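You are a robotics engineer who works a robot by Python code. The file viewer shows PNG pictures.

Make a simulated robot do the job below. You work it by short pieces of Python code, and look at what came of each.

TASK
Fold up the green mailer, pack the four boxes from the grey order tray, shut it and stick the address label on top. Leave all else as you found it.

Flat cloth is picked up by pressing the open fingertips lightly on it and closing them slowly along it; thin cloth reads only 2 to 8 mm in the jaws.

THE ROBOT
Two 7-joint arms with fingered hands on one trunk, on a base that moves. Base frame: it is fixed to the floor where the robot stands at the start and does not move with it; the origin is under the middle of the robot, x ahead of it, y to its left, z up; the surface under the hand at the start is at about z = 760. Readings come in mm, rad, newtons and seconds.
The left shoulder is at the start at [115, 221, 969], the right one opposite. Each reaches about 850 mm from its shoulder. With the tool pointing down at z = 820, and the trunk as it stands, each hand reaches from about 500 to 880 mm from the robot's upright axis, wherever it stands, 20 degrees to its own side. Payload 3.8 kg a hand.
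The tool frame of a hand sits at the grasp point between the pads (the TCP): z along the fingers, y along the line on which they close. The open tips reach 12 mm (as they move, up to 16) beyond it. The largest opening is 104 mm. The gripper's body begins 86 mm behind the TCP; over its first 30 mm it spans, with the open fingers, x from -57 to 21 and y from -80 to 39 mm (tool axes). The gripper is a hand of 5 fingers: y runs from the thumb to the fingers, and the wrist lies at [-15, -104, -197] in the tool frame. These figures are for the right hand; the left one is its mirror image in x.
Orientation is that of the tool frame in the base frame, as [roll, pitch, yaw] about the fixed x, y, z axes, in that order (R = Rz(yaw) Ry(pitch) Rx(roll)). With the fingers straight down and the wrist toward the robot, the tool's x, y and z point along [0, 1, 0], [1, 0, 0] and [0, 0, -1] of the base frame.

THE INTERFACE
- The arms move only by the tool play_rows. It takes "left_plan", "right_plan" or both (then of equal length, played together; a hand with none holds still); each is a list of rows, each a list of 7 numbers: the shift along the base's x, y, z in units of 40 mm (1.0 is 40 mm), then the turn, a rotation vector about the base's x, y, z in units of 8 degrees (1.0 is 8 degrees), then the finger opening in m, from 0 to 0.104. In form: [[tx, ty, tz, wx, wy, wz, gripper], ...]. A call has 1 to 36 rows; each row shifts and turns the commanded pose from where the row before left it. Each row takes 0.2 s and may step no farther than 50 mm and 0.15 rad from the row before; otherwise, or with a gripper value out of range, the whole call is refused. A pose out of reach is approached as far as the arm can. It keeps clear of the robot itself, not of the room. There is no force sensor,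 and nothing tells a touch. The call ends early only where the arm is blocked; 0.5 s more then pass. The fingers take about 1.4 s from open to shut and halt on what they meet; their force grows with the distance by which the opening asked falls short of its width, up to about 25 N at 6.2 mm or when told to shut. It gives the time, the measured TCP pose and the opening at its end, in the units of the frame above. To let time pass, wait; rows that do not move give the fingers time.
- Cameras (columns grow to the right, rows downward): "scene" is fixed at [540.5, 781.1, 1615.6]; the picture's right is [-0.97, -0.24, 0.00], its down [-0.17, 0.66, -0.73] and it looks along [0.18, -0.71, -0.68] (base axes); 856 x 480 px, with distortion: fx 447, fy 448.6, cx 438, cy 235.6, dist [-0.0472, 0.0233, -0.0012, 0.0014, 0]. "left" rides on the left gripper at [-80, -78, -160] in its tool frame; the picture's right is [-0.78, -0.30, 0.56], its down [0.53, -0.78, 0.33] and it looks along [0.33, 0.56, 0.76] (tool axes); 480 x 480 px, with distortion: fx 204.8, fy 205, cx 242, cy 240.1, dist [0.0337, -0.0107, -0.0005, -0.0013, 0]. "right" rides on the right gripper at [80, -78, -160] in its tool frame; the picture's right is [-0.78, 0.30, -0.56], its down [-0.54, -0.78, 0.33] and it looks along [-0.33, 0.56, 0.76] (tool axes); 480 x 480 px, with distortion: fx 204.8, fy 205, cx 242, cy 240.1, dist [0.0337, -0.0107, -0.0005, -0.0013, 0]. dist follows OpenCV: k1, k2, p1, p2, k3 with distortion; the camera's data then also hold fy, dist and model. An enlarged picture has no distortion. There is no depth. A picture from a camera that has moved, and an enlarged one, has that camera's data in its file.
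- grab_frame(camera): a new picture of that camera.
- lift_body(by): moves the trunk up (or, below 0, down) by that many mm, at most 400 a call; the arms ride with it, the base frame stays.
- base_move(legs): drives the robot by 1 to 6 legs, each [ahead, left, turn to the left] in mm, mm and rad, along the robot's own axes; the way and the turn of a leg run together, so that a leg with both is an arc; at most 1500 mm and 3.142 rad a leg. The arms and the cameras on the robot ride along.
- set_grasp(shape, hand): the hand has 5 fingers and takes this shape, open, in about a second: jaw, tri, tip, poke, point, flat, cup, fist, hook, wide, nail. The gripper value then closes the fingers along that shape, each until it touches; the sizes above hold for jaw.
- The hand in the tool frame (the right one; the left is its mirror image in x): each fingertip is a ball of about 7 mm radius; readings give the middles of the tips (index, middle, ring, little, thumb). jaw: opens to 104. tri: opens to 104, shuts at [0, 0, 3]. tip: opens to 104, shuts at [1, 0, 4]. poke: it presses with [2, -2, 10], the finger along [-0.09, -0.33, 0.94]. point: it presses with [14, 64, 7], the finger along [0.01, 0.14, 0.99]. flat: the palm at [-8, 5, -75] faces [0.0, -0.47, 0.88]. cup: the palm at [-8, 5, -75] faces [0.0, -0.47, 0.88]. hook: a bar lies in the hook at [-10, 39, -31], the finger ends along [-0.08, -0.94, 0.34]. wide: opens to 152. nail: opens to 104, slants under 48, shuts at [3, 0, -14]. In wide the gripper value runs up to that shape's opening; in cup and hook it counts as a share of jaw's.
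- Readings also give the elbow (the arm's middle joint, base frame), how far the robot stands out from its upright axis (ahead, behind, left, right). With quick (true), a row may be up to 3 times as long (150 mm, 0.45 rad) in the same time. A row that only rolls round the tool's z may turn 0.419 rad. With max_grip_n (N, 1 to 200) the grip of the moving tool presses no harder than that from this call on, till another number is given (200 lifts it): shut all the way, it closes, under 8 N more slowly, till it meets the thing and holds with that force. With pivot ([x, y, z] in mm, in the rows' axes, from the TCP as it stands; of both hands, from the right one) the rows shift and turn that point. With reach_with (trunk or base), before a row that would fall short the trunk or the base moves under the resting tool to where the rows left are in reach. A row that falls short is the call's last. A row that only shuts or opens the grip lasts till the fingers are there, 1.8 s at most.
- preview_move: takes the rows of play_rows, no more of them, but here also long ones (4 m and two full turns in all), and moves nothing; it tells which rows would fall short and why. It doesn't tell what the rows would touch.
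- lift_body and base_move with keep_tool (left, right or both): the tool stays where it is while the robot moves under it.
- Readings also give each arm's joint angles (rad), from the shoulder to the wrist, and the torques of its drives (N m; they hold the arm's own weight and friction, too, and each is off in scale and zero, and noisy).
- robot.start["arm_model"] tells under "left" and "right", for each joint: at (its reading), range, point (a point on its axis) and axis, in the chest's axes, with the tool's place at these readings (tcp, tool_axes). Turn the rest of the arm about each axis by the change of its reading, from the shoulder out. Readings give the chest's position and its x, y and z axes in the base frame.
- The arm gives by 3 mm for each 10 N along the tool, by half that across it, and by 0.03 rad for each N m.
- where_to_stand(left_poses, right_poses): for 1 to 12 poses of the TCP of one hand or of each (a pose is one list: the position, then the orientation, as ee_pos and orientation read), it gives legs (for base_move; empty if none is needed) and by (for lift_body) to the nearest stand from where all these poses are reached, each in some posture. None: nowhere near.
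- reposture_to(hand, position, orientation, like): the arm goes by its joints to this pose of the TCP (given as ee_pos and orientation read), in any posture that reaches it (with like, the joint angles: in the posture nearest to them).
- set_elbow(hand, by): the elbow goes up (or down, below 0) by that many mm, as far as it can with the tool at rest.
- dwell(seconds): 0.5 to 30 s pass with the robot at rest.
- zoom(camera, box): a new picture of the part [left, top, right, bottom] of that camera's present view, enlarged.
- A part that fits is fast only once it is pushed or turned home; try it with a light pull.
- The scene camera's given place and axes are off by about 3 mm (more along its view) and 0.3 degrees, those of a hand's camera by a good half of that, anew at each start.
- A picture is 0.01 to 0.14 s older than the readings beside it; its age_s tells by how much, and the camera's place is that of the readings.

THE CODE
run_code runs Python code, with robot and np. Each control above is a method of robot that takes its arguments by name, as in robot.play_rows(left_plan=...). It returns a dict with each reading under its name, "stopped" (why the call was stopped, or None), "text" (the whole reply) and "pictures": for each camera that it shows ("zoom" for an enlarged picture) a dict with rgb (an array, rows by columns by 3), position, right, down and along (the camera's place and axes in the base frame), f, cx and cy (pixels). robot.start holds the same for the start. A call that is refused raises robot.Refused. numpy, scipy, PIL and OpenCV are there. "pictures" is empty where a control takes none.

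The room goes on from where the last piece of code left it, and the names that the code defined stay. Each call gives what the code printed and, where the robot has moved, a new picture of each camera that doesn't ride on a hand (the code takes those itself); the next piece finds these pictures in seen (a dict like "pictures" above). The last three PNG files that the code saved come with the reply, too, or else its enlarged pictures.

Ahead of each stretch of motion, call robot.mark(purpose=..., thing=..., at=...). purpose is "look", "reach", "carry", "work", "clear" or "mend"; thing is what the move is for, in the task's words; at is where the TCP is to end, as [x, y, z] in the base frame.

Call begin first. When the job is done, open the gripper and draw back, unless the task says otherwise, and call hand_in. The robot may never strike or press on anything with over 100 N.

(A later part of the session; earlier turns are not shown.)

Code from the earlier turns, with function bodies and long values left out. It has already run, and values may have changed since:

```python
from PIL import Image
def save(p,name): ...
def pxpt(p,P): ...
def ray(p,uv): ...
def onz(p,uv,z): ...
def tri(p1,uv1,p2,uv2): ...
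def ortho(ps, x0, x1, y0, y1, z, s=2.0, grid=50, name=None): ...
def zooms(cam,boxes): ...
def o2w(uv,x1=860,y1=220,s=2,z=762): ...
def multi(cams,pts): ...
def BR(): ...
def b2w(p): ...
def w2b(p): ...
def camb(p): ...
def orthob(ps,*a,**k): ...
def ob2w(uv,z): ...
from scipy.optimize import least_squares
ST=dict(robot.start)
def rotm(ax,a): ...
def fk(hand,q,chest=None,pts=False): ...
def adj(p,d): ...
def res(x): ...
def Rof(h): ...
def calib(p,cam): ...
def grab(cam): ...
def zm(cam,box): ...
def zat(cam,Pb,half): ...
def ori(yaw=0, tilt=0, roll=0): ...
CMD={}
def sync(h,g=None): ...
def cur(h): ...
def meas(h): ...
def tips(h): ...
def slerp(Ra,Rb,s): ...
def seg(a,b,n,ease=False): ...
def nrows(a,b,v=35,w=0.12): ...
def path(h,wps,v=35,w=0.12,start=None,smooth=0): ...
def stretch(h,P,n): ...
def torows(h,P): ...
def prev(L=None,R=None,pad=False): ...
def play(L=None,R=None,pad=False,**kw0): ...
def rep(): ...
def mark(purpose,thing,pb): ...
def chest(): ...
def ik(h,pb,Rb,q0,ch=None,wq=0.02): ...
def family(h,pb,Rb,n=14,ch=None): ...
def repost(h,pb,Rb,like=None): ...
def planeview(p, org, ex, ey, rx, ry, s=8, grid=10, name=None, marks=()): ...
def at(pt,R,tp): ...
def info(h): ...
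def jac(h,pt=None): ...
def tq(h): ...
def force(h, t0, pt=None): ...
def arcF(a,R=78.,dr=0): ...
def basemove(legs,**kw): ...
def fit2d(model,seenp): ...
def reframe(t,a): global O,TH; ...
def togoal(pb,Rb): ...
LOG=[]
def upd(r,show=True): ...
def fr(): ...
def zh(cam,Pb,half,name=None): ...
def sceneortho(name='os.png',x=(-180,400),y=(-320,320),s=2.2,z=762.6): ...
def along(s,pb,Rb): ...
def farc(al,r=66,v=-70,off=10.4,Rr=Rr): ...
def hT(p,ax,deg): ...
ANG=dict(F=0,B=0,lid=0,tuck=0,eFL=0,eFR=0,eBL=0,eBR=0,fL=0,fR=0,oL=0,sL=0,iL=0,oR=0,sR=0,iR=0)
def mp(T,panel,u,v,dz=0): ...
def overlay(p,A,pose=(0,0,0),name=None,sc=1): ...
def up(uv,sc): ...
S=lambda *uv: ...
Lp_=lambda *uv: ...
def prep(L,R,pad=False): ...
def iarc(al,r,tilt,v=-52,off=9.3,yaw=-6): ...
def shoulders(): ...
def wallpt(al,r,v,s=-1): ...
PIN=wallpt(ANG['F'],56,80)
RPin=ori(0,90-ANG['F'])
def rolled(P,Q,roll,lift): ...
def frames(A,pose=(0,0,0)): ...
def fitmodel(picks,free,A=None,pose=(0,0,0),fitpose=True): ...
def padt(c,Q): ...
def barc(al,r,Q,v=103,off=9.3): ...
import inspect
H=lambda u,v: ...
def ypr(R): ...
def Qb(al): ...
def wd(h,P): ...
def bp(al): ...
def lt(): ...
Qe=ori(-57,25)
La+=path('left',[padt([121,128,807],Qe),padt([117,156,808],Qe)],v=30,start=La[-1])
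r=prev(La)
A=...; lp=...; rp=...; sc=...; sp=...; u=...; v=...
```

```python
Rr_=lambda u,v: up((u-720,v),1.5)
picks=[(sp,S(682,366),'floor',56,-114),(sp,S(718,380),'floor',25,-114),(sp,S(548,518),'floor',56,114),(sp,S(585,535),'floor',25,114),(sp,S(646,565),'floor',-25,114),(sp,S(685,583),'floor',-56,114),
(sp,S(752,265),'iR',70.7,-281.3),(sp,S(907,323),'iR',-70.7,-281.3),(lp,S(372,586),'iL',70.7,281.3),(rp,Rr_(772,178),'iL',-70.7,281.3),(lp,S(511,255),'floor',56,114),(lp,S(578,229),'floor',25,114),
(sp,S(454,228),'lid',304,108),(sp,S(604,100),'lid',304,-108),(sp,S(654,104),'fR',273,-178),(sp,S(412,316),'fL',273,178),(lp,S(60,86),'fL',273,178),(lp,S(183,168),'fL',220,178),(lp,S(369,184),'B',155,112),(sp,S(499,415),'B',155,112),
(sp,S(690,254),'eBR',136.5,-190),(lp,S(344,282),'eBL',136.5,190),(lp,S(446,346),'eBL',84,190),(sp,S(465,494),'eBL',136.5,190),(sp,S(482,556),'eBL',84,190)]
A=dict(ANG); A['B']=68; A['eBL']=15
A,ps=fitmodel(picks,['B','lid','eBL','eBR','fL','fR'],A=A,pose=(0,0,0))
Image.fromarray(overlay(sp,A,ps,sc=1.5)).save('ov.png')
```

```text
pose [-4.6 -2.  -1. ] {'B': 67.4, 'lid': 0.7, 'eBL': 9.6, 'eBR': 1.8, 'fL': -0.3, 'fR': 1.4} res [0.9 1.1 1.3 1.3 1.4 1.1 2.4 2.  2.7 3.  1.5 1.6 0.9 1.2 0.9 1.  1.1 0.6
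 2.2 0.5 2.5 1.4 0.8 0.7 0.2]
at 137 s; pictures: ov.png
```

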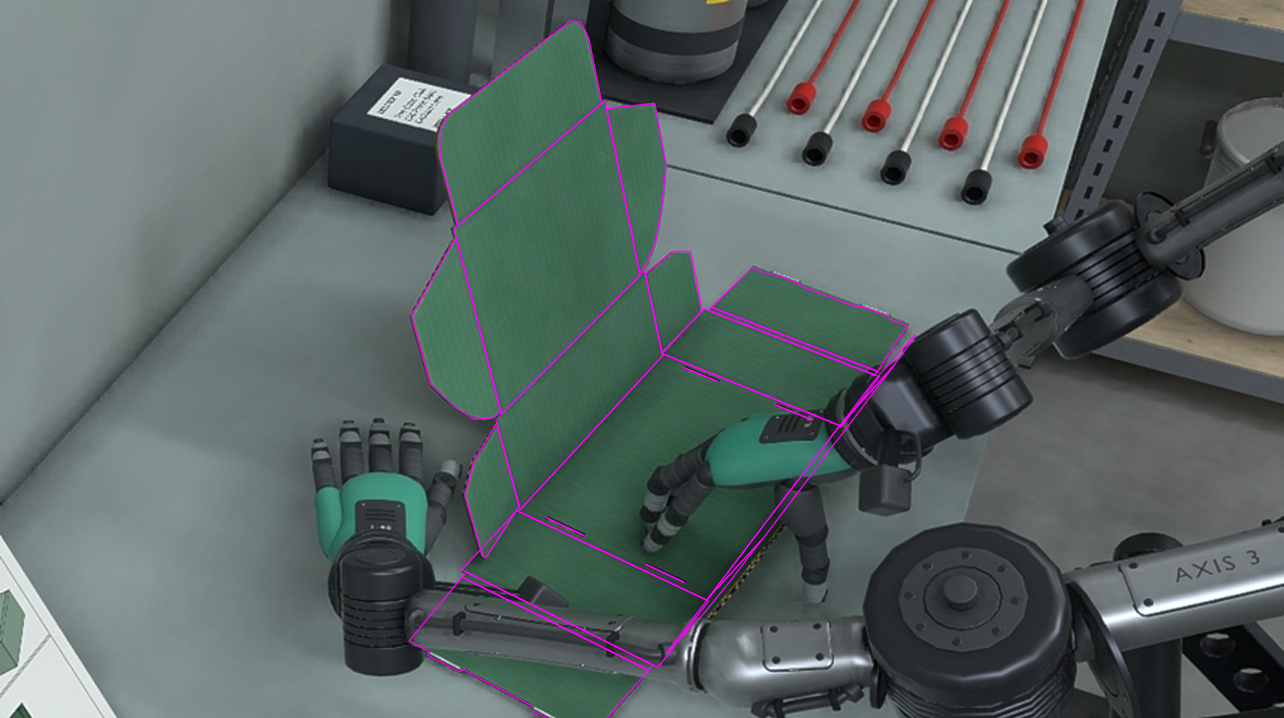

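```python
reframe((-4.6,-2.0),np.radians(-1.0)); ANG.update(B=67.4,eBL=9.6,F=69.5)
MF=np.array([9.6,103.3,-14.7])
def mid(pt,yaw,tilt=25,roll=0,h='left'):
    Q=ori(yaw,tilt,roll); tp=MF*([1,1,1] if h=='left' else [-1,1,1]); return (at(pt,Q,tp),Q,104)
print(tips('left').round(0),tips('right').round(0))
La=[mid((165,139,800),-57),mid((138,138,802),-59),mid((110,137,803),-62),mid((84,136,803),-65),mid((64,131,803),-67),mid((59,117,803),-68),mid((59,105,803),-68),mid((59,97,803),-68),mid((59,97,803),-68)]
Lb=[mid((56,120,804),-68),mid((50,150,806),-68),mid((40,178,808),-68)]
r=prev(La+Lb)
if 'fall short' not in r['text']:
    mark('work','green mailer: back left ear',La[-1][0])
    play(La,None)
    sc=grab('scene'); u,v=pxpt(sc,b2w([50,0,840]))[0]
    sp=zm('scene',[u-170,v-95,u+170,v+95]); rp=grab('right'); lp=grab('left')
    A=dict(ANG); A['eBL']=132
    Image.fromarray(overlay(sp,A,(0,0,0),sc=1.5)).save('ov.png'); Image.fromarray(np.hstack([overlay(lp,A,(0,0,0),sc=1.5),overlay(rp,A,(0,0,0),sc=1.5)])).save('ov2.png')
    print(tips('left').round(0))
```

```text
frame [ 440.4 -241.7    0. ] -22.8 edge [array([-198.,  -42.,  760.]), array([-248.,  254.,  760.])]
[[164. 138. 804.]
 [188. 141. 798.]
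 [203. 162. 803.]
 [207. 194. 806.]
 [116. 159. 808.]] [[ -24.  101.  772.]
 [ -20.   84.  771.]
 [ -18.   67.  774.]
 [ -17.   52.  794.]
 [-138.   79.  775.]]
preview 12 rows: every row is in reach
left fingertips at the last pose, as now bent (base frame): [[529.0, -82.0, 807.0], [551.0, -93.0, 800.0], [574.0, -84.0, 805.0], [596.0, -60.0, 808.0], [501.0, -37.0, 810.0]]
t 141.1
  left [ 14.4 173.4 746.6] err [-2.9 -1.1  0.6] [-0.2 -0.1  0.2] w 96.1 q [ 1.07  0.83 -1.2   1.27  2.36 -0.96 -1.59] elbow [-350.  369.  971.]
  right [-80.3  84.7 776.1] err [-0.7 -0.6  9.6] [-0.1 -2.1 -0.4] w 93.4 q [ 0.79  0.1  -1.15  1.85 -0.02 -1.82  1.25] elbow [-196. -255.  869.]
[[ 32.  98. 807.]
 [ 56.  96. 808.]
 [ 75. 114. 809.]
 [ 85. 145. 812.]
 [-11. 129. 814.]]
at 141 s; pictures: scene, ov.png, ov2.png
```

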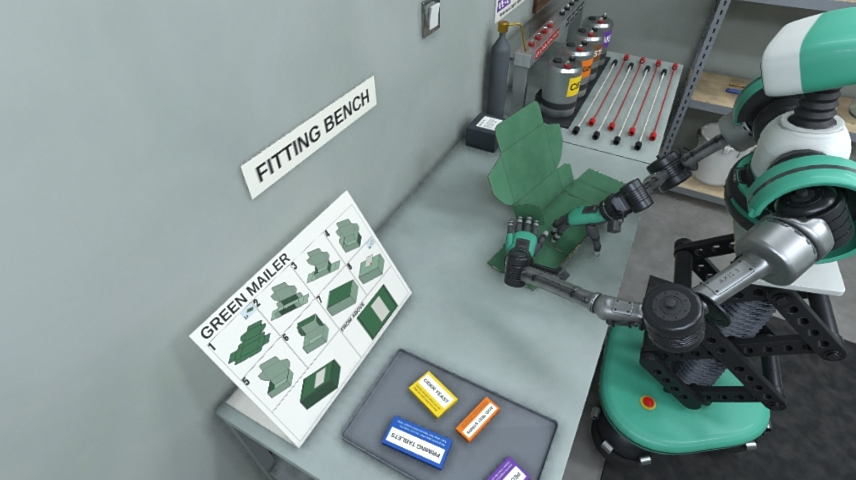

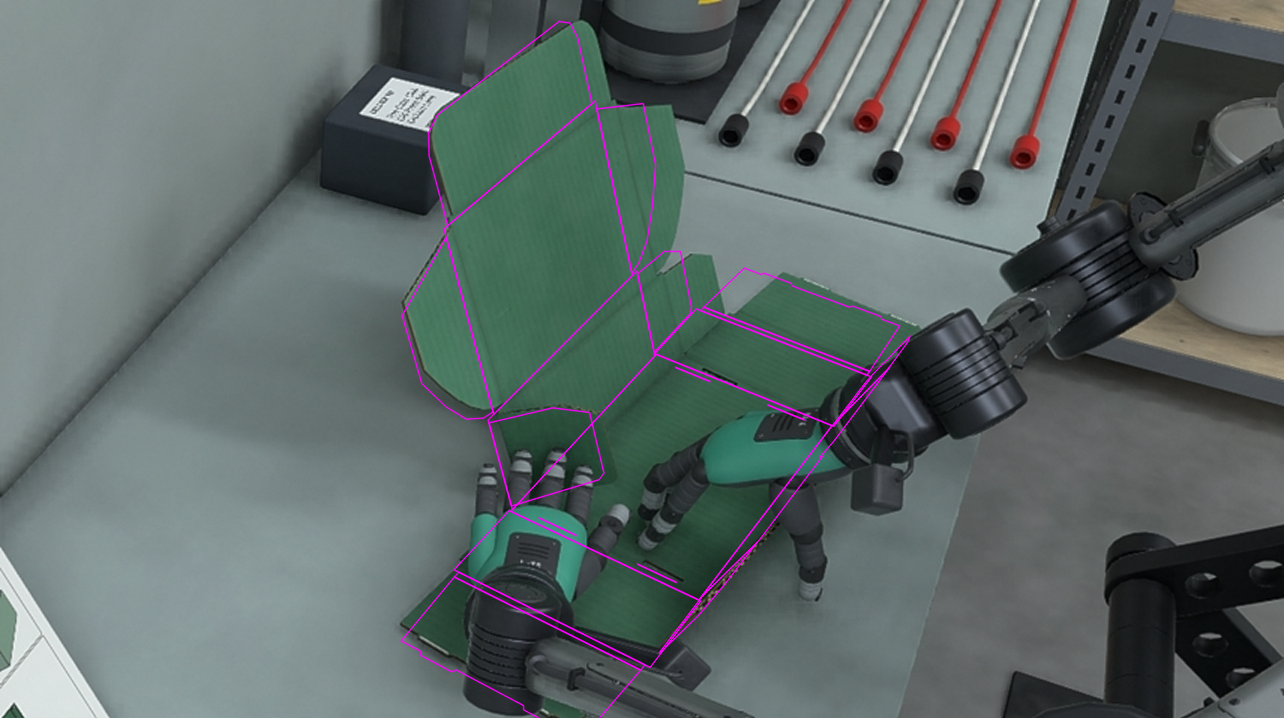

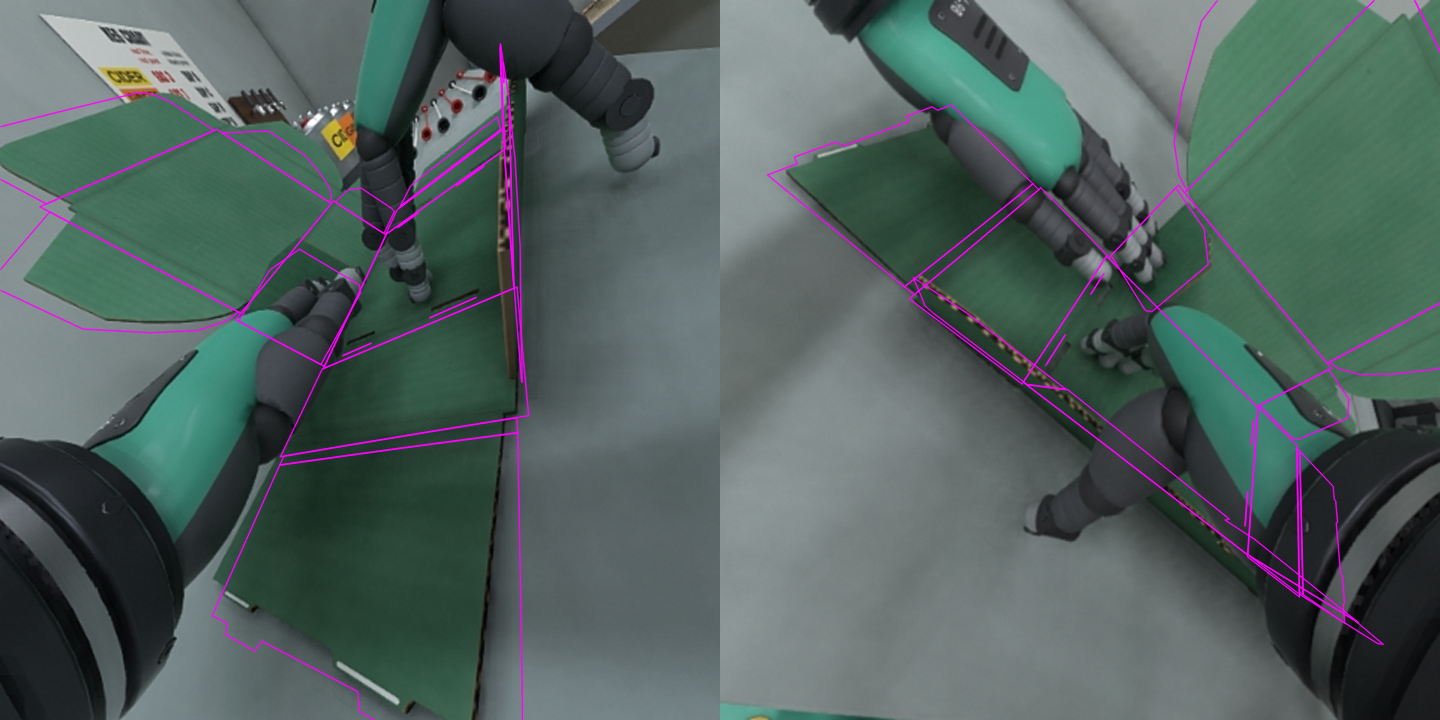

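```python
picks=[(sp,S(704,370),'floor',56,-114),(sp,S(737,385),'floor',25,-114),(sp,S(638,565),'floor',-25,114),(sp,S(677,585),'floor',-56,114),
(sp,S(782,273),'iR',70.7,-281.3),(sp,S(401,625),'iL',70.7,281.3),(lp,S(214,577),'iL',70.7,281.3),(rp,Rr_(786,172),'iL',-70.7,281.3),(lp,S(431,310),'floor',-25,114),(lp,S(478,290),'floor',-56,114),(lp,S(374,332),'floor',25,114),
(sp,S(673,105),'fR',273,-178),(sp,S(402,302),'fL',273,178),(lp,S(25,279),'fL',273,178),(sp,S(711,256),'eBR',136.5,-190),(sp,S(601,413),'eBL',136.5,190),(sp,S(618,474),'eBL',84,190),(lp,S(303,241),'eBL',136.5,190),(lp,S(505,376),'eFL',-84,190),(lp,S(498,253),'eFL',-136.5,190),(rp,Rr_(921,279),'eFL',-136.5,190)]
A=dict(ANG); A['eBL']=120
A,ps=fitmodel(picks,['B','lid','eBL','F','eFL'],A=A,pose=(-5,-8,-4))
Image.fromarray(overlay(sp,A,ps,sc=1.5)).save('ov.png')
print(RPin, PIN); print(ST['robot x, y, heading'])
```

```text
pose [-10.9  -6.4  -4.2] {'B': 65.1, 'lid': -0.4, 'eBL': 122.2, 'F': 67.0, 'eFL': 2.3} res [1.6 1.  4.4 3.6 1.6 1.8 2.9 2.2 1.6 1.8 2.1 1.8 1.4 0.6 1.7 0.6 1.1 2.1
 2.  1.6 2.8]
[[ 0.          0.94839696  0.31708549]
 [ 1.          0.          0.        ]
 [ 0.          0.31708549 -0.94839696]] [-94.25678771  80.         814.71022962]
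[-41.2, -145.3, -0.155]
at 141 s; pictures: ov.png
```

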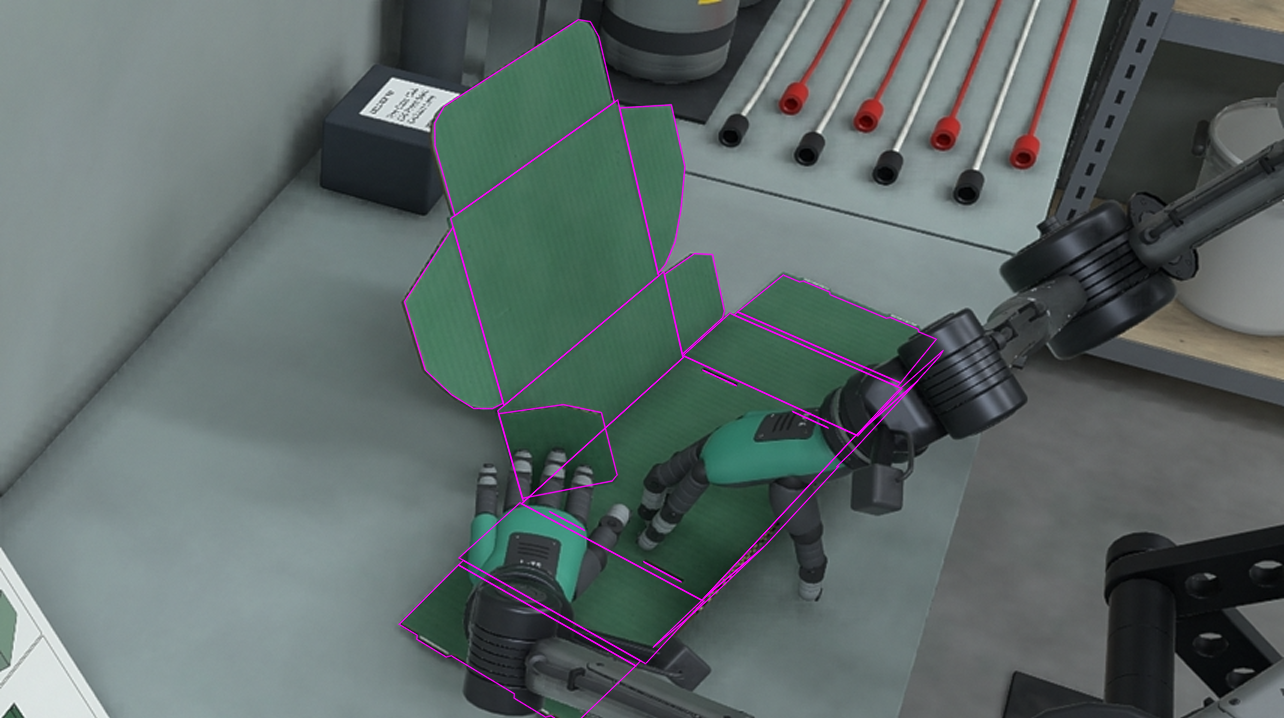

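```python
reframe((-10.9,-6.4),np.radians(-4.2)); ANG.update(B=66,eBL=60,F=68.5,eFL=1)
print(cur('right')[0],ypr(cur('right')[1]),cur('left')[0],ypr(cur('left')[1]))
goalO=np.array([440,-190,0.]); goalTH=0.0
def g2b(P):
    # pose given in the goal frame -> present box frame
    Rg=rotm([0,0,1],goalTH); return (w2b(goalO+Rg@P[0]),BR().T@Rg@P[1],P[2])
QP=ori(0,20); PIN=wallpt(69,36,-10)
Ra=path('right',[((-80,70,797),ori(4,4),88),((-86,25,800),ori(1,14),66),(PIN+[0,0,2],QP,54)],v=32,smooth=1)+[(PIN,QP,0)]
La=path('left',[mid((58,150,810),-66),mid((40,200,835),-64),g2b(mid((0,215,880),-88))],v=42,smooth=1)
print(len(Ra),len(La))
Rb=[g2b((PIN,QP,0))]
print(wd('right',Ra[-1]),wd('right',Rb[0]),wd('left',La[-1]))
r=prev(La,Ra,pad=True)
r=prev(La+[g2b(mid((-150,190,860),-90)),g2b(mid((-150,135,805),-90))],Ra+Rb,pad=True)
```

```text
frame [ 427.9 -243.4    0. ] -27.0 edge [array([-184.,  -49.,  760.]), array([-256.,  242.,  760.])]
[-75.24334264  86.4967518  766.5       ] [11.3 -3.   0. ] [ 14.93414016 182.43176264 746.02080909] [-63.8  25.    0. ]
7 8
(np.float64(332.0), array([-255.,  -25.,  945.])) (np.float64(296.0), array([-229.,  -85.,  945.])) (np.float64(459.0), array([-235.,  479.,  958.]))
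preview 8 rows: every row is in reach
left fingertips at the last pose, as now bent (base frame): [[422.0, 35.0, 878.0], [446.0, 25.0, 877.0], [467.0, 35.0, 877.0], [488.0, 61.0, 880.0], [393.0, 80.0, 881.0]]
right fingertips at the last pose, as now bent (base frame): [[399.0, -232.0, 805.0], [395.0, -247.0, 806.0], [385.0, -262.0, 808.0], [370.0, -272.0, 826.0], [300.0, -188.0, 767.0]]
preview 17 rows: every row is in reach
left fingertips at the last pose, as now bent (base frame): [[273.0, -45.0, 803.0], [296.0, -56.0, 803.0], [318.0, -46.0, 802.0], [340.0, -21.0, 805.0], [245.0, 1.0, 806.0]]
right fingertips at the last pose, as now bent (base frame): [[409.0, -195.0, 805.0], [412.0, -212.0, 806.0], [410.0, -229.0, 808.0], [402.0, -244.0, 826.0], [301.0, -201.0, 767.0]]
at 143 s; pictures: scene
```

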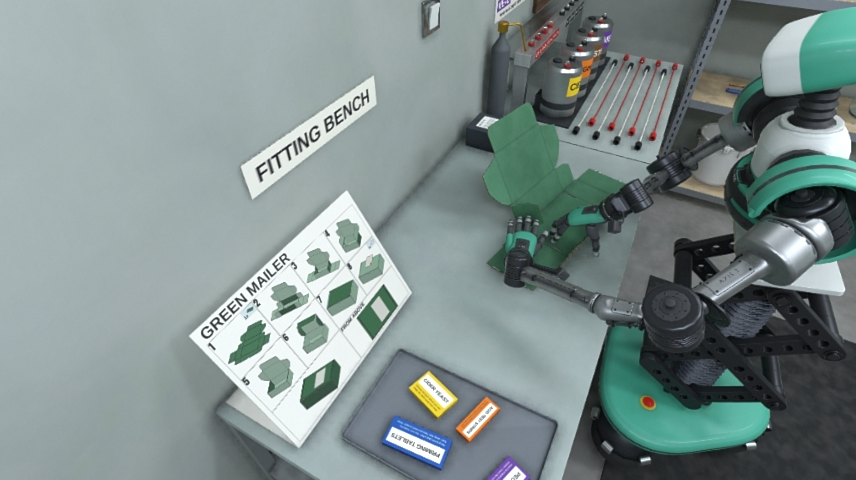

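```python
mark('reach','green mailer: front wall',PIN)
Rh=cur('right')
Ra2=[Rh,Rh]+Ra
La2=La+[La[-1]]*(len(Ra2)-len(La))
play(La2,Ra2)
sc=grab('scene'); u,v=pxpt(sc,b2w([30,0,840]))[0]
sp=zm('scene',[u-170,v-95,u+170,v+95]); rp=grab('right'); lp=grab('left')
A=dict(ANG)
Image.fromarray(overlay(sp,A,(0,0,0),sc=1.5)).save('ov.png'); Image.fromarray(np.hstack([overlay(lp,A,(0,0,0),sc=1.5),overlay(rp,A,(0,0,0),sc=1.5)])).save('ov2.png')
print(tips('right').round(0))
```

```text
t 145.6
  left [-162.8  316.3  821.3] err [-1.  -0.2 -1.7] [-0.1  0.1  0.3] w 0.4 q [ 0.85  1.52 -1.07  1.65  2.7  -1.11 -1.81] elbow [-530.  397. 1080.]
  right [-89.9 -10.1 795.8] err [-0.5 -0.1  0.6] [0.1 0.3 0.1] w 69.9 q [ 0.69  0.34 -1.37  2.19 -0.48 -2.    1.44] elbow [-175. -331.  856.]
[[ -61.   -5.  802.]
 [ -59.  -22.  803.]
 [ -59.  -38.  806.]
 [ -65.  -52.  818.]
 [-142.  -10.  774.]]
at 146 s; pictures: scene, ov.png, ov2.png
```

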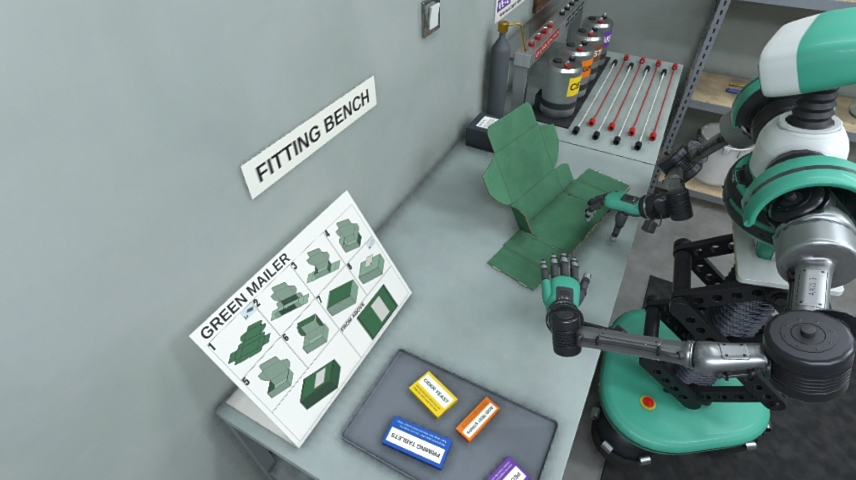

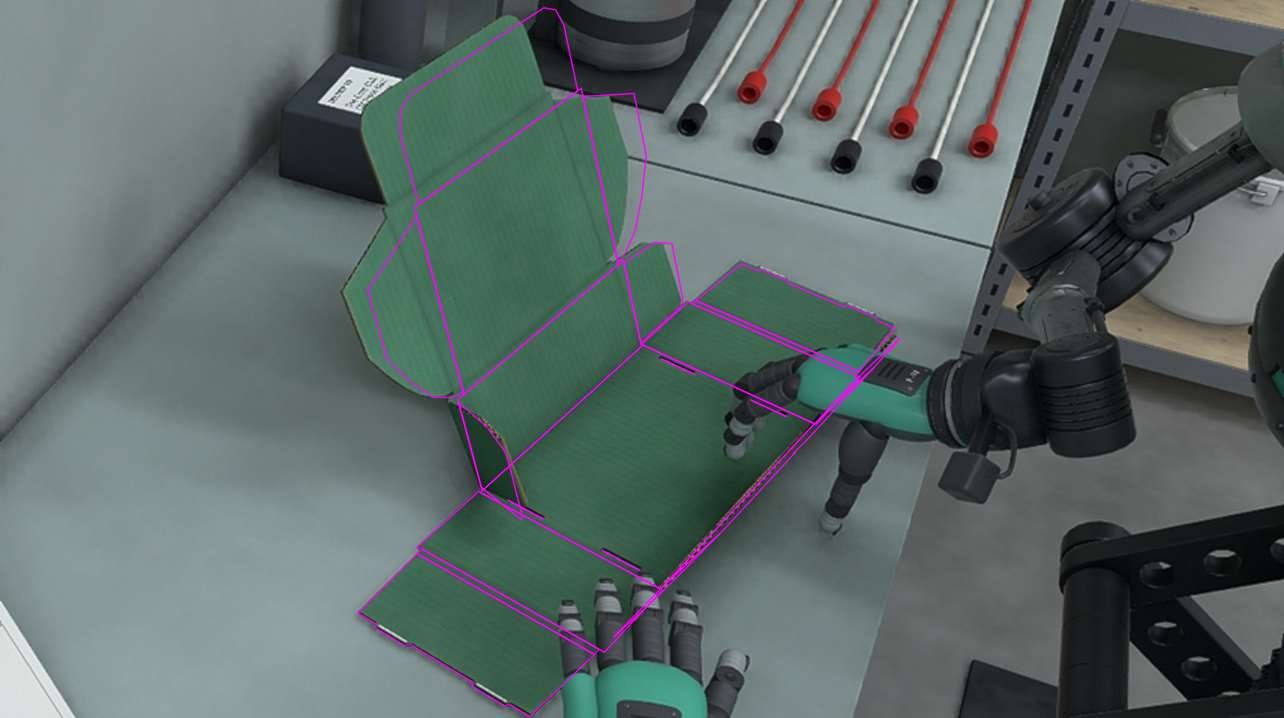

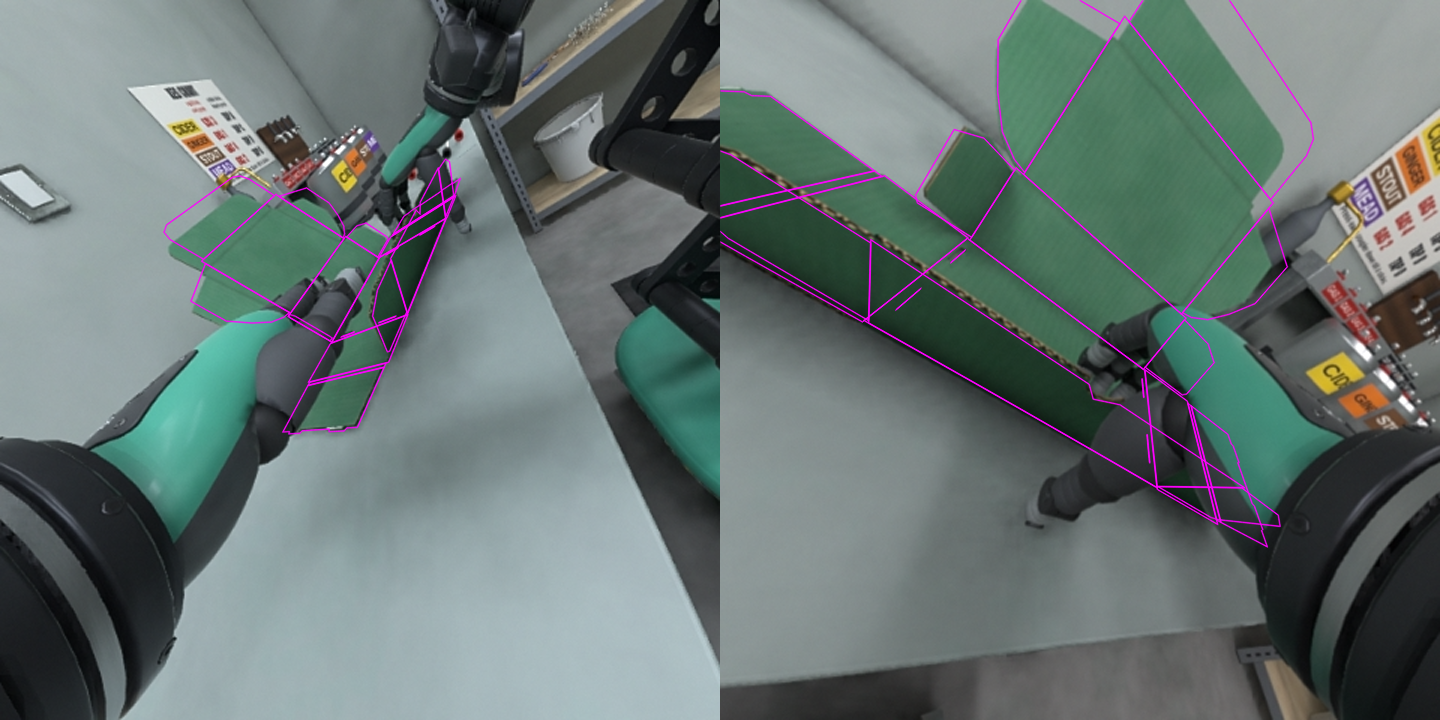

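```python
r=robot.grab_frame(camera='right'); print({k:r[k] for k in r if k.startswith('right') or k=='time'})
print(LOG[-1]['right_fingertips'])
sc=grab('scene'); u,v=pxpt(sc,b2w([30,0,840]))[0]
sp=zm('scene',[u-170,v-95,u+170,v+95]); rp=grab('right'); lp=grab('left')
A=dict(ANG); A['B']=60
Image.fromarray(overlay(sp,A,(0,0,0),sc=1.5)).save('ov.png'); Image.fromarray(np.hstack([overlay(lp,A,(0,0,0),sc=1.5),overlay(rp,A,(0,0,0),sc=1.5)])).save('ov2.png')
```

```text
{}
[[5.3, 29.1, 3.6], [-11.7, 31.2, 3.6], [-28.3, 32.5, 0.7], [-42.0, 30.4, -12.6], [0.6, -56.2, 2.7]]
at 148 s; pictures: ov.png, ov2.png
```

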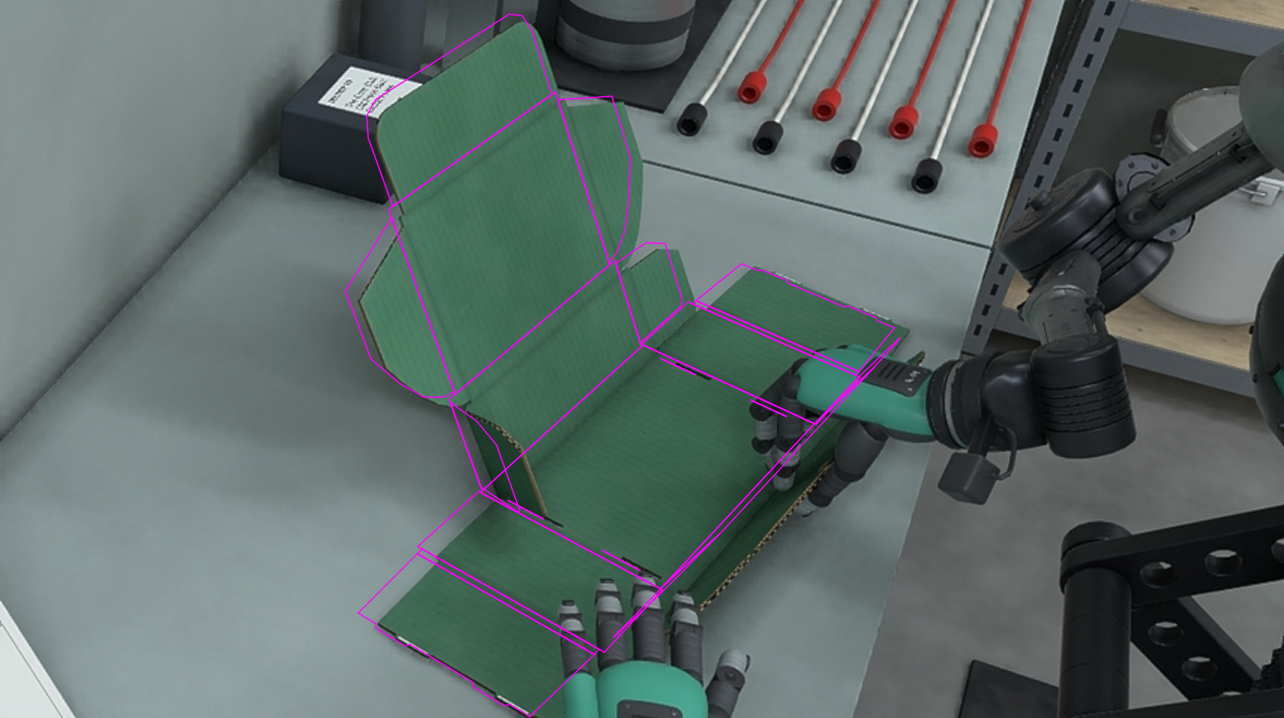

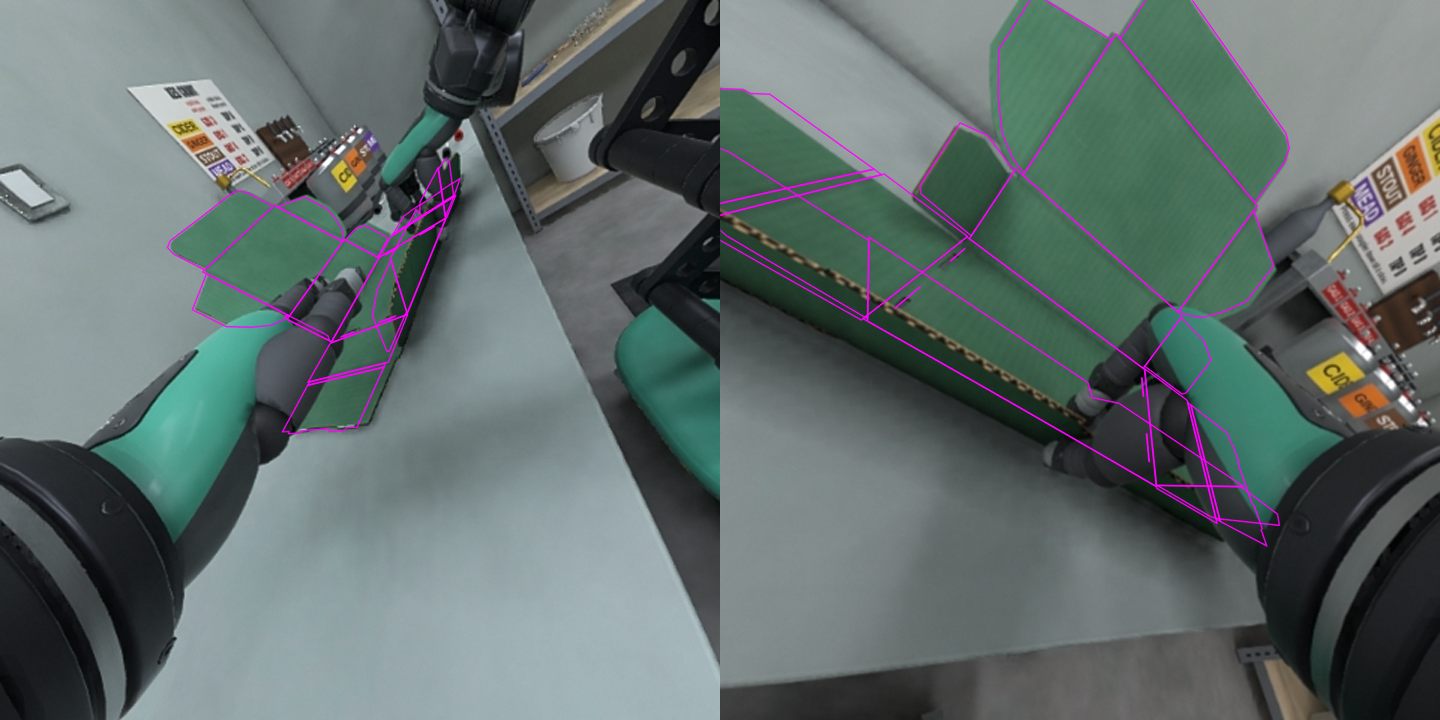

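```python
def ftips(h):
    kw={h+'_plan':[[0,0,0,0,0,0,CMD[h][2]]]}
    t=robot.preview_move(**kw)['text']; import re,json
    m=re.search(h+r' fingertips[^:]*: (\[\[.*?\]\])',t); return np.array([w2b(p) for p in json.loads(m.group(1))])
print(ftips('right').round(0))
picks=[(sp,S(676,364),'floor',56,-114),(sp,S(711,379),'floor',25,-114),(sp,S(529,509),'floor',56,114),(sp,S(563,526),'floor',25,114),(sp,S(624,558),'floor',-25,114),(sp,S(660,577),'floor',-56,114),
(sp,S(756,268),'iR',70.7,-281.3),(sp,S(909,332),'iR',-70.7,-281.3),(sp,S(379,624),'iL',70.7,281.3),(lp,S(294,430),'iL',70.7,281.3),(lp,S(370,423),'iL',-70.7,281.3),
(sp,S(624,103),'fR',273,-178),(sp,S(360,300),'fL',273,178),(sp,S(401,217),'lid',304,108),(rp,Rr_(1112,37),'lid',304,108),(sp,S(679,250),'eBR',136.5,-190),(sp,S(521,450),'eBL',136.5,190),(sp,S(547,510),'eBL',84,190),(rp,Rr_(958,125),'eBL',136.5,190),(sp,S(703,609),'F',-154.5,118)]
A=dict(ANG); A['B']=60
A,ps=fitmodel(picks,['B','lid','eBL','F'],A=A,pose=(-15,0,0))
Image.fromarray(overlay(sp,A,ps,sc=1.5)).save('ov.png'); Image.fromarray(np.hstack([overlay(lp,A,ps,sc=1.5),overlay(rp,A,ps,sc=1.5)])).save('ov2.png')
```

```text
[[ -96.   -5.  787.]
 [ -85.  -19.  789.]
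 [ -86.  -36.  789.]
 [ -87.  -52.  801.]
 [-106.   -8.  775.]]
pose [-14.4   1.9  -0.3] {'B': 59.6, 'lid': -0.9, 'eBL': 67.3, 'F': 49.6} res [ 2.3  3.1  5.1  4.3  5.3  4.5  2.7  3.8  5.3  9.1  6.5  0.3  2.6  0.5
  3.   1.   1.4  2.5  1.6 45.8]
at 148 s; pictures: scene, ov.png, ov2.png
```

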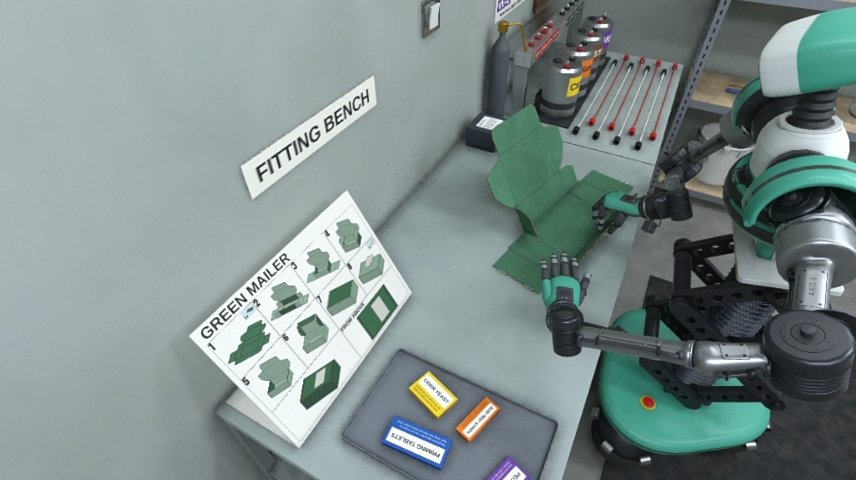

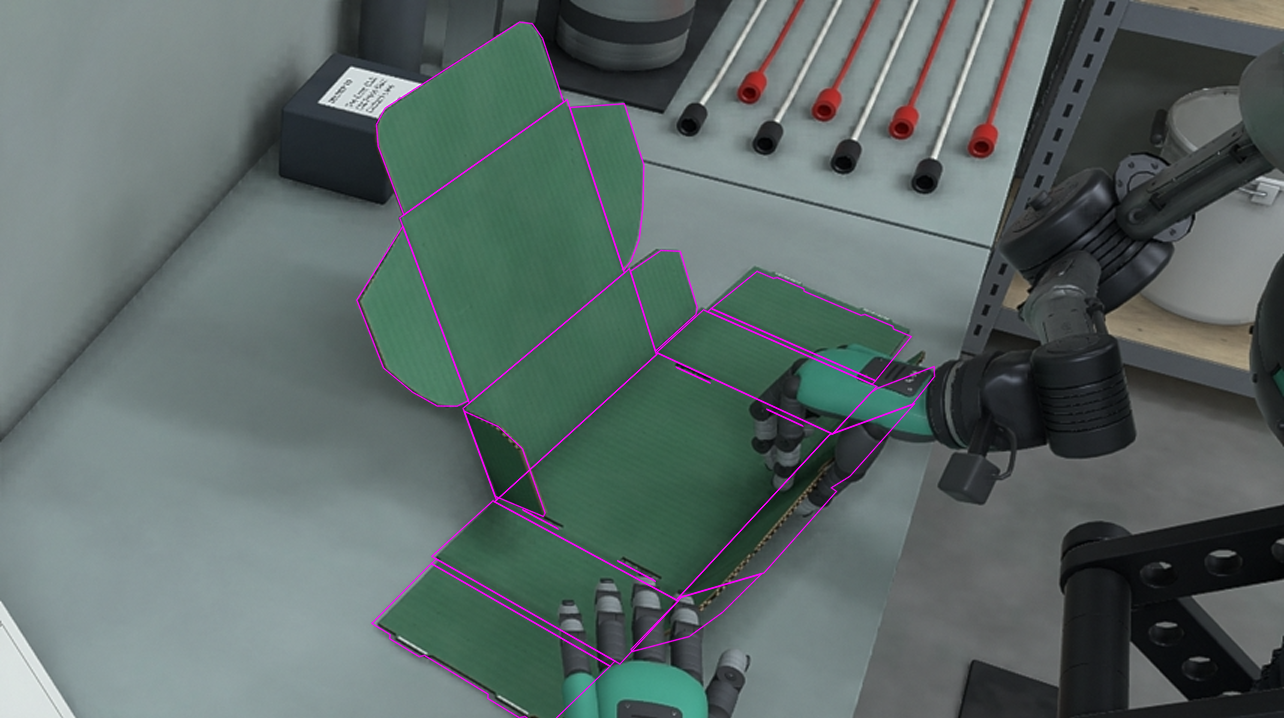

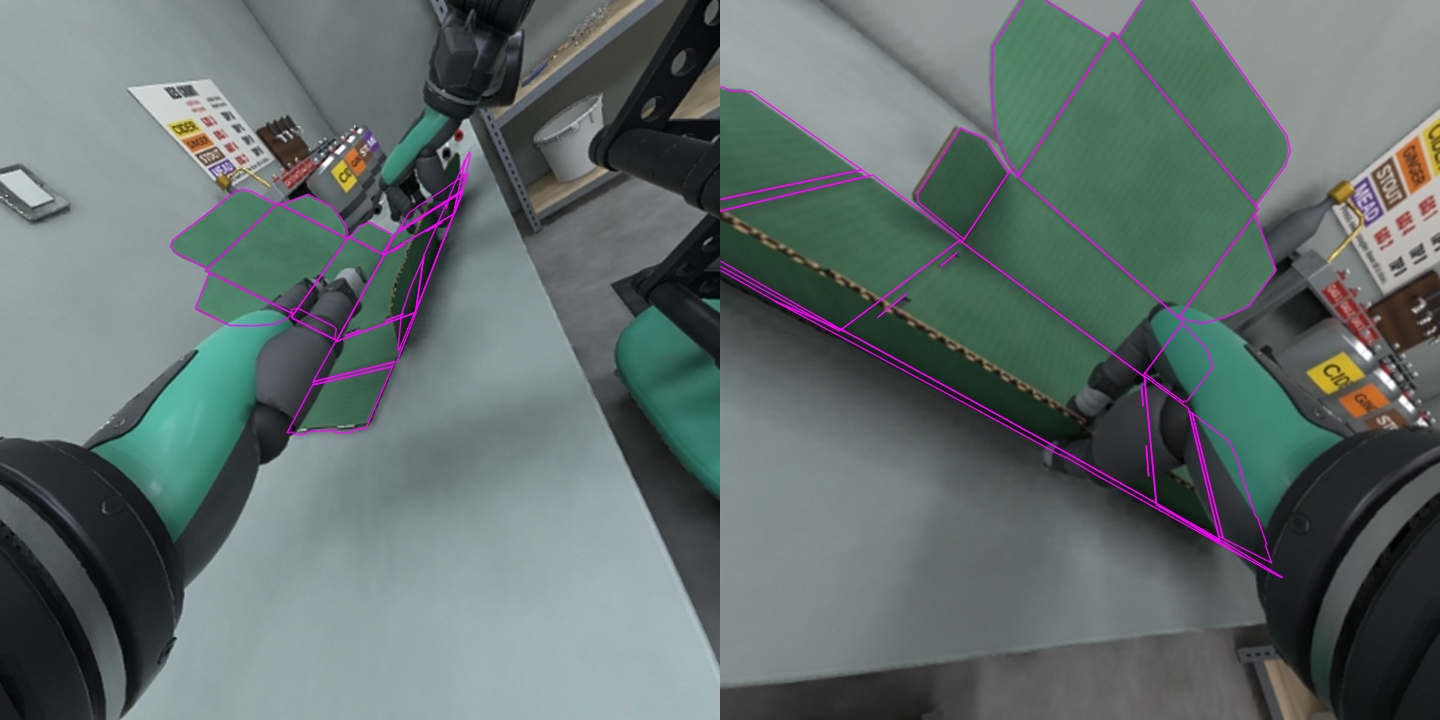

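```python
def fit2(picks,lines,free,A=None,pose=(0,0,0),fitpose=True,quiet=False):
    A=dict(A or ANG); n=len(pose); pose=np.array(pose,float)
    PR=[(camb(p)['position'],ray(camb(p),uv),rest) for p,uv,*rest in picks]; LR=[(camb(p)['position'],ray(camb(p),uv),rest) for p,uv,*rest in lines]
    def un(x):
        B=dict(A); B.update(dict(zip(free,x[n:]))); return B,(x[:n] if fitpose else pose)
    def f(x):
        B,ps=un(x); T=frames(B,ps); r=[]
        for c,d,rest in PR:
            X=mp(T,*rest)-c; r+=list(X-d*(X@d))
        for c,d,(k,a,b) in LR:
            P,Q=mp(T,k,*a),mp(T,k,*b); nn=np.cross(d,Q-P); r.append((P-c)@nn/np.linalg.norm(nn))
        return np.array(r+list(1e-3*(x[:n]-pose))+list(1e-3*(x[n:]-[A[k] for k in free])))
    s=least_squares(f,np.array(list(pose)+[A[k] for k in free],float),loss='soft_l1',f_scale=2); B,ps=un(s.x); m=3*len(picks)
    print('pose',np.round(ps,1),{k:round(float(B[k]),1) for k in free},'res',np.linalg.norm(s.fun[:m].reshape(-1,3),axis=1).round(1),s.fun[m:m+len(lines)].round(1))
    return B,ps
FT=('F',(-154.5,118),(-154.5,0))
lines=[(sp,S(703,609),*FT),(sp,S(770,535),*FT),(sp,S(822,470),*FT),(rp,Rr_(850,286),*FT),(rp,Rr_(1050,399),*FT)]
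A,ps=fit2(picks[:-1],lines,['B','lid','eBL','F'],A=ANG,pose=(-15,0,0,0,0,0))
T=frames(A,ps); Ti=np.linalg.inv(T['F']); print([(Ti@np.append(t,1))[:3].round(0)-[-76.5,0,761.6] for t in ftips('right')])
p,R=meas('right'); print('wall top in tool',R.T@(mp(T,'F',-154.5,-10)-p))
zh('right',[-100,-10,810],60,'z1.png'); zh('left',[-100,-10,810],80,'z2.png'); zh('scene',[-100,-10,810],80,'z3.png')
```

```text
pose [-15.5  -2.2   0.5   0.5  -0.1   0.5] {'B': 58.8, 'lid': 0.3, 'eBL': 64.2, 'F': 61.9} res [1.  0.7 1.1 1.  0.5 1.4 0.5 1.7 0.6 4.5 0.3 2.2 1.  1.1 2.6 1.1 0.9 2.2
 1.7] [-0.2 -1.4  0.9 -0.4  1.2]
[array([-23.5,  -2. ,   7.4]), array([-20.5, -17. ,  18.4]), array([-20.5, -34. ,  17.4]), array([-31.5, -49. ,  21.4]), array([-17.5,  -5. ,  -6.6])]
wall top in tool [ -2.93005197 -23.80124213 -46.88193891]
at 148 s; pictures: scene, z1.png, z2.png, z3.png
```

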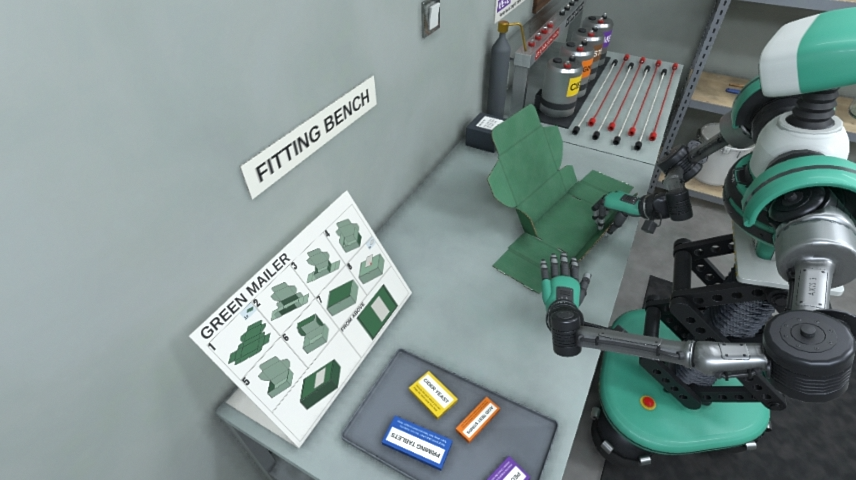

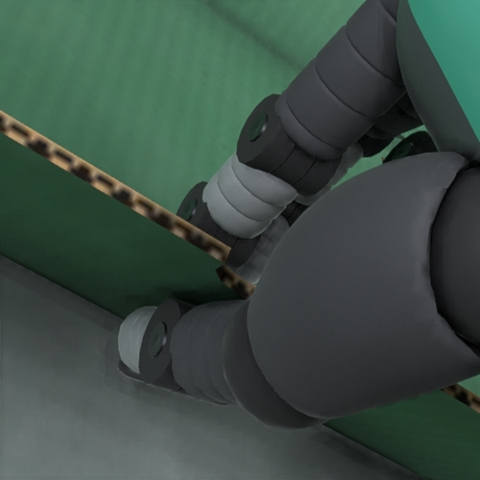

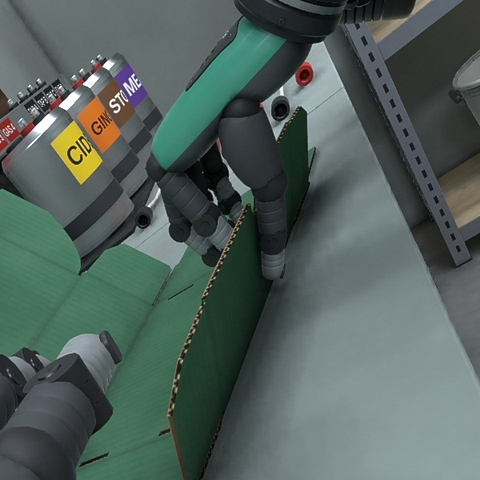

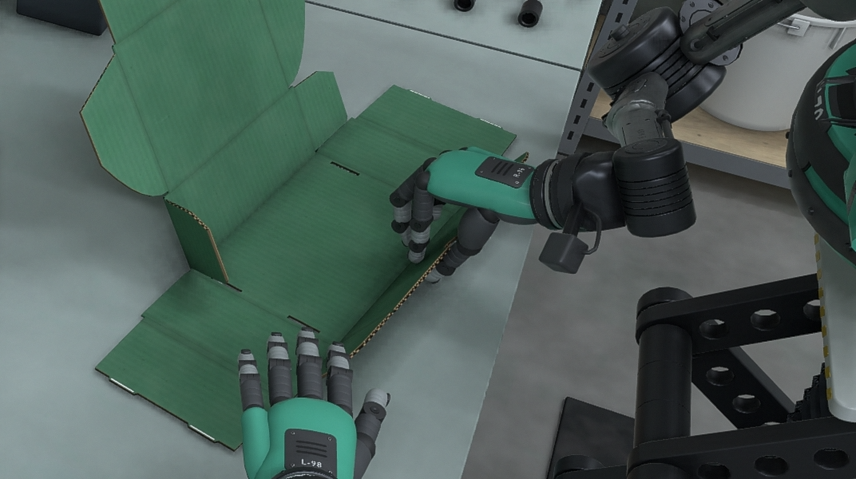

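```python
reframe((-15.5,-2.2),np.radians(0.5)); ANG.update(B=59,eBL=64,F=68)
QP=ori(0,20); PIN=wallpt(68,52,-10)
mark('mend','green mailer: front wall',PIN)
c=cur('right')
Ra=[(c[0],c[1],36)]+seg((c[0],c[1],36),(PIN,QP,36),3)
play(None,Ra); print(np.array(ST['right_fingertips']))
play(None,[(PIN,QP,0)]); print(np.array(ST['right_fingertips']))
sc=grab('scene'); u,v=pxpt(sc,b2w([30,0,840]))[0]
sp=zm('scene',[u-170,v-95,u+170,v+95]); rp=grab('right'); lp=grab('left')
A=dict(ANG)
Image.fromarray(overlay(sp,A,(0,0,0),sc=1.5)).save('ov.png'); Image.fromarray(np.hstack([overlay(lp,A,(0,0,0),sc=1.5),overlay(rp,A,(0,0,0),sc=1.5)])).save('ov2.png')
```

```text
frame [ 413.1 -238.3    0. ] -26.5 edge [array([-168.,  -45.,  760.]), array([-238.,  247.,  760.])]
t 150.1
  left [-144.1  319.3  821.6] err [-0.5 -0.6 -1.4] [-0.2  0.2  0.2] w 0.4 q [ 0.85  1.52 -1.07  1.65  2.7  -1.11 -1.81] elbow [-509.  403. 1078.]
  right [-96.   -9.6 810.4] err [-0.   0.4  0.6] [0.1 0.4 0.2] w 35.1 q [ 0.56  0.29 -1.32  2.24 -0.62 -2.01  1.32] elbow [-197. -326.  838.]
[[  5.5  24.6   4.3]
 [-10.8  25.2   4.3]
 [-27.4  25.5  -0.2]
 [-43.   27.5 -13.3]
 [ -0.4 -26.3   3.3]]
t 151.8
  left [-143.8  319.2  821.4] err [-0.3 -0.7 -1.6] [-0.1  0.3  0.2] w 0.4 q [ 0.85  1.52 -1.07  1.65  2.7  -1.11 -1.81] elbow [-509.  403. 1078.]
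  right [-95.6  -9.4 810.5] err [0.4 0.6 0.7] [-0.   0.4  0.2] w 0.1 q [ 0.57  0.29 -1.32  2.24 -0.62 -2.01  1.32] elbow [-197. -326.  838.]
[[  5.8   3.7   3.5]
 [-10.9   3.4   1.8]
 [-27.7   2.9   1.4]
 [-43.3   3.2 -11.3]
 [ -0.4  -9.3   2.7]]
at 152 s; pictures: scene, ov.png, ov2.png
```

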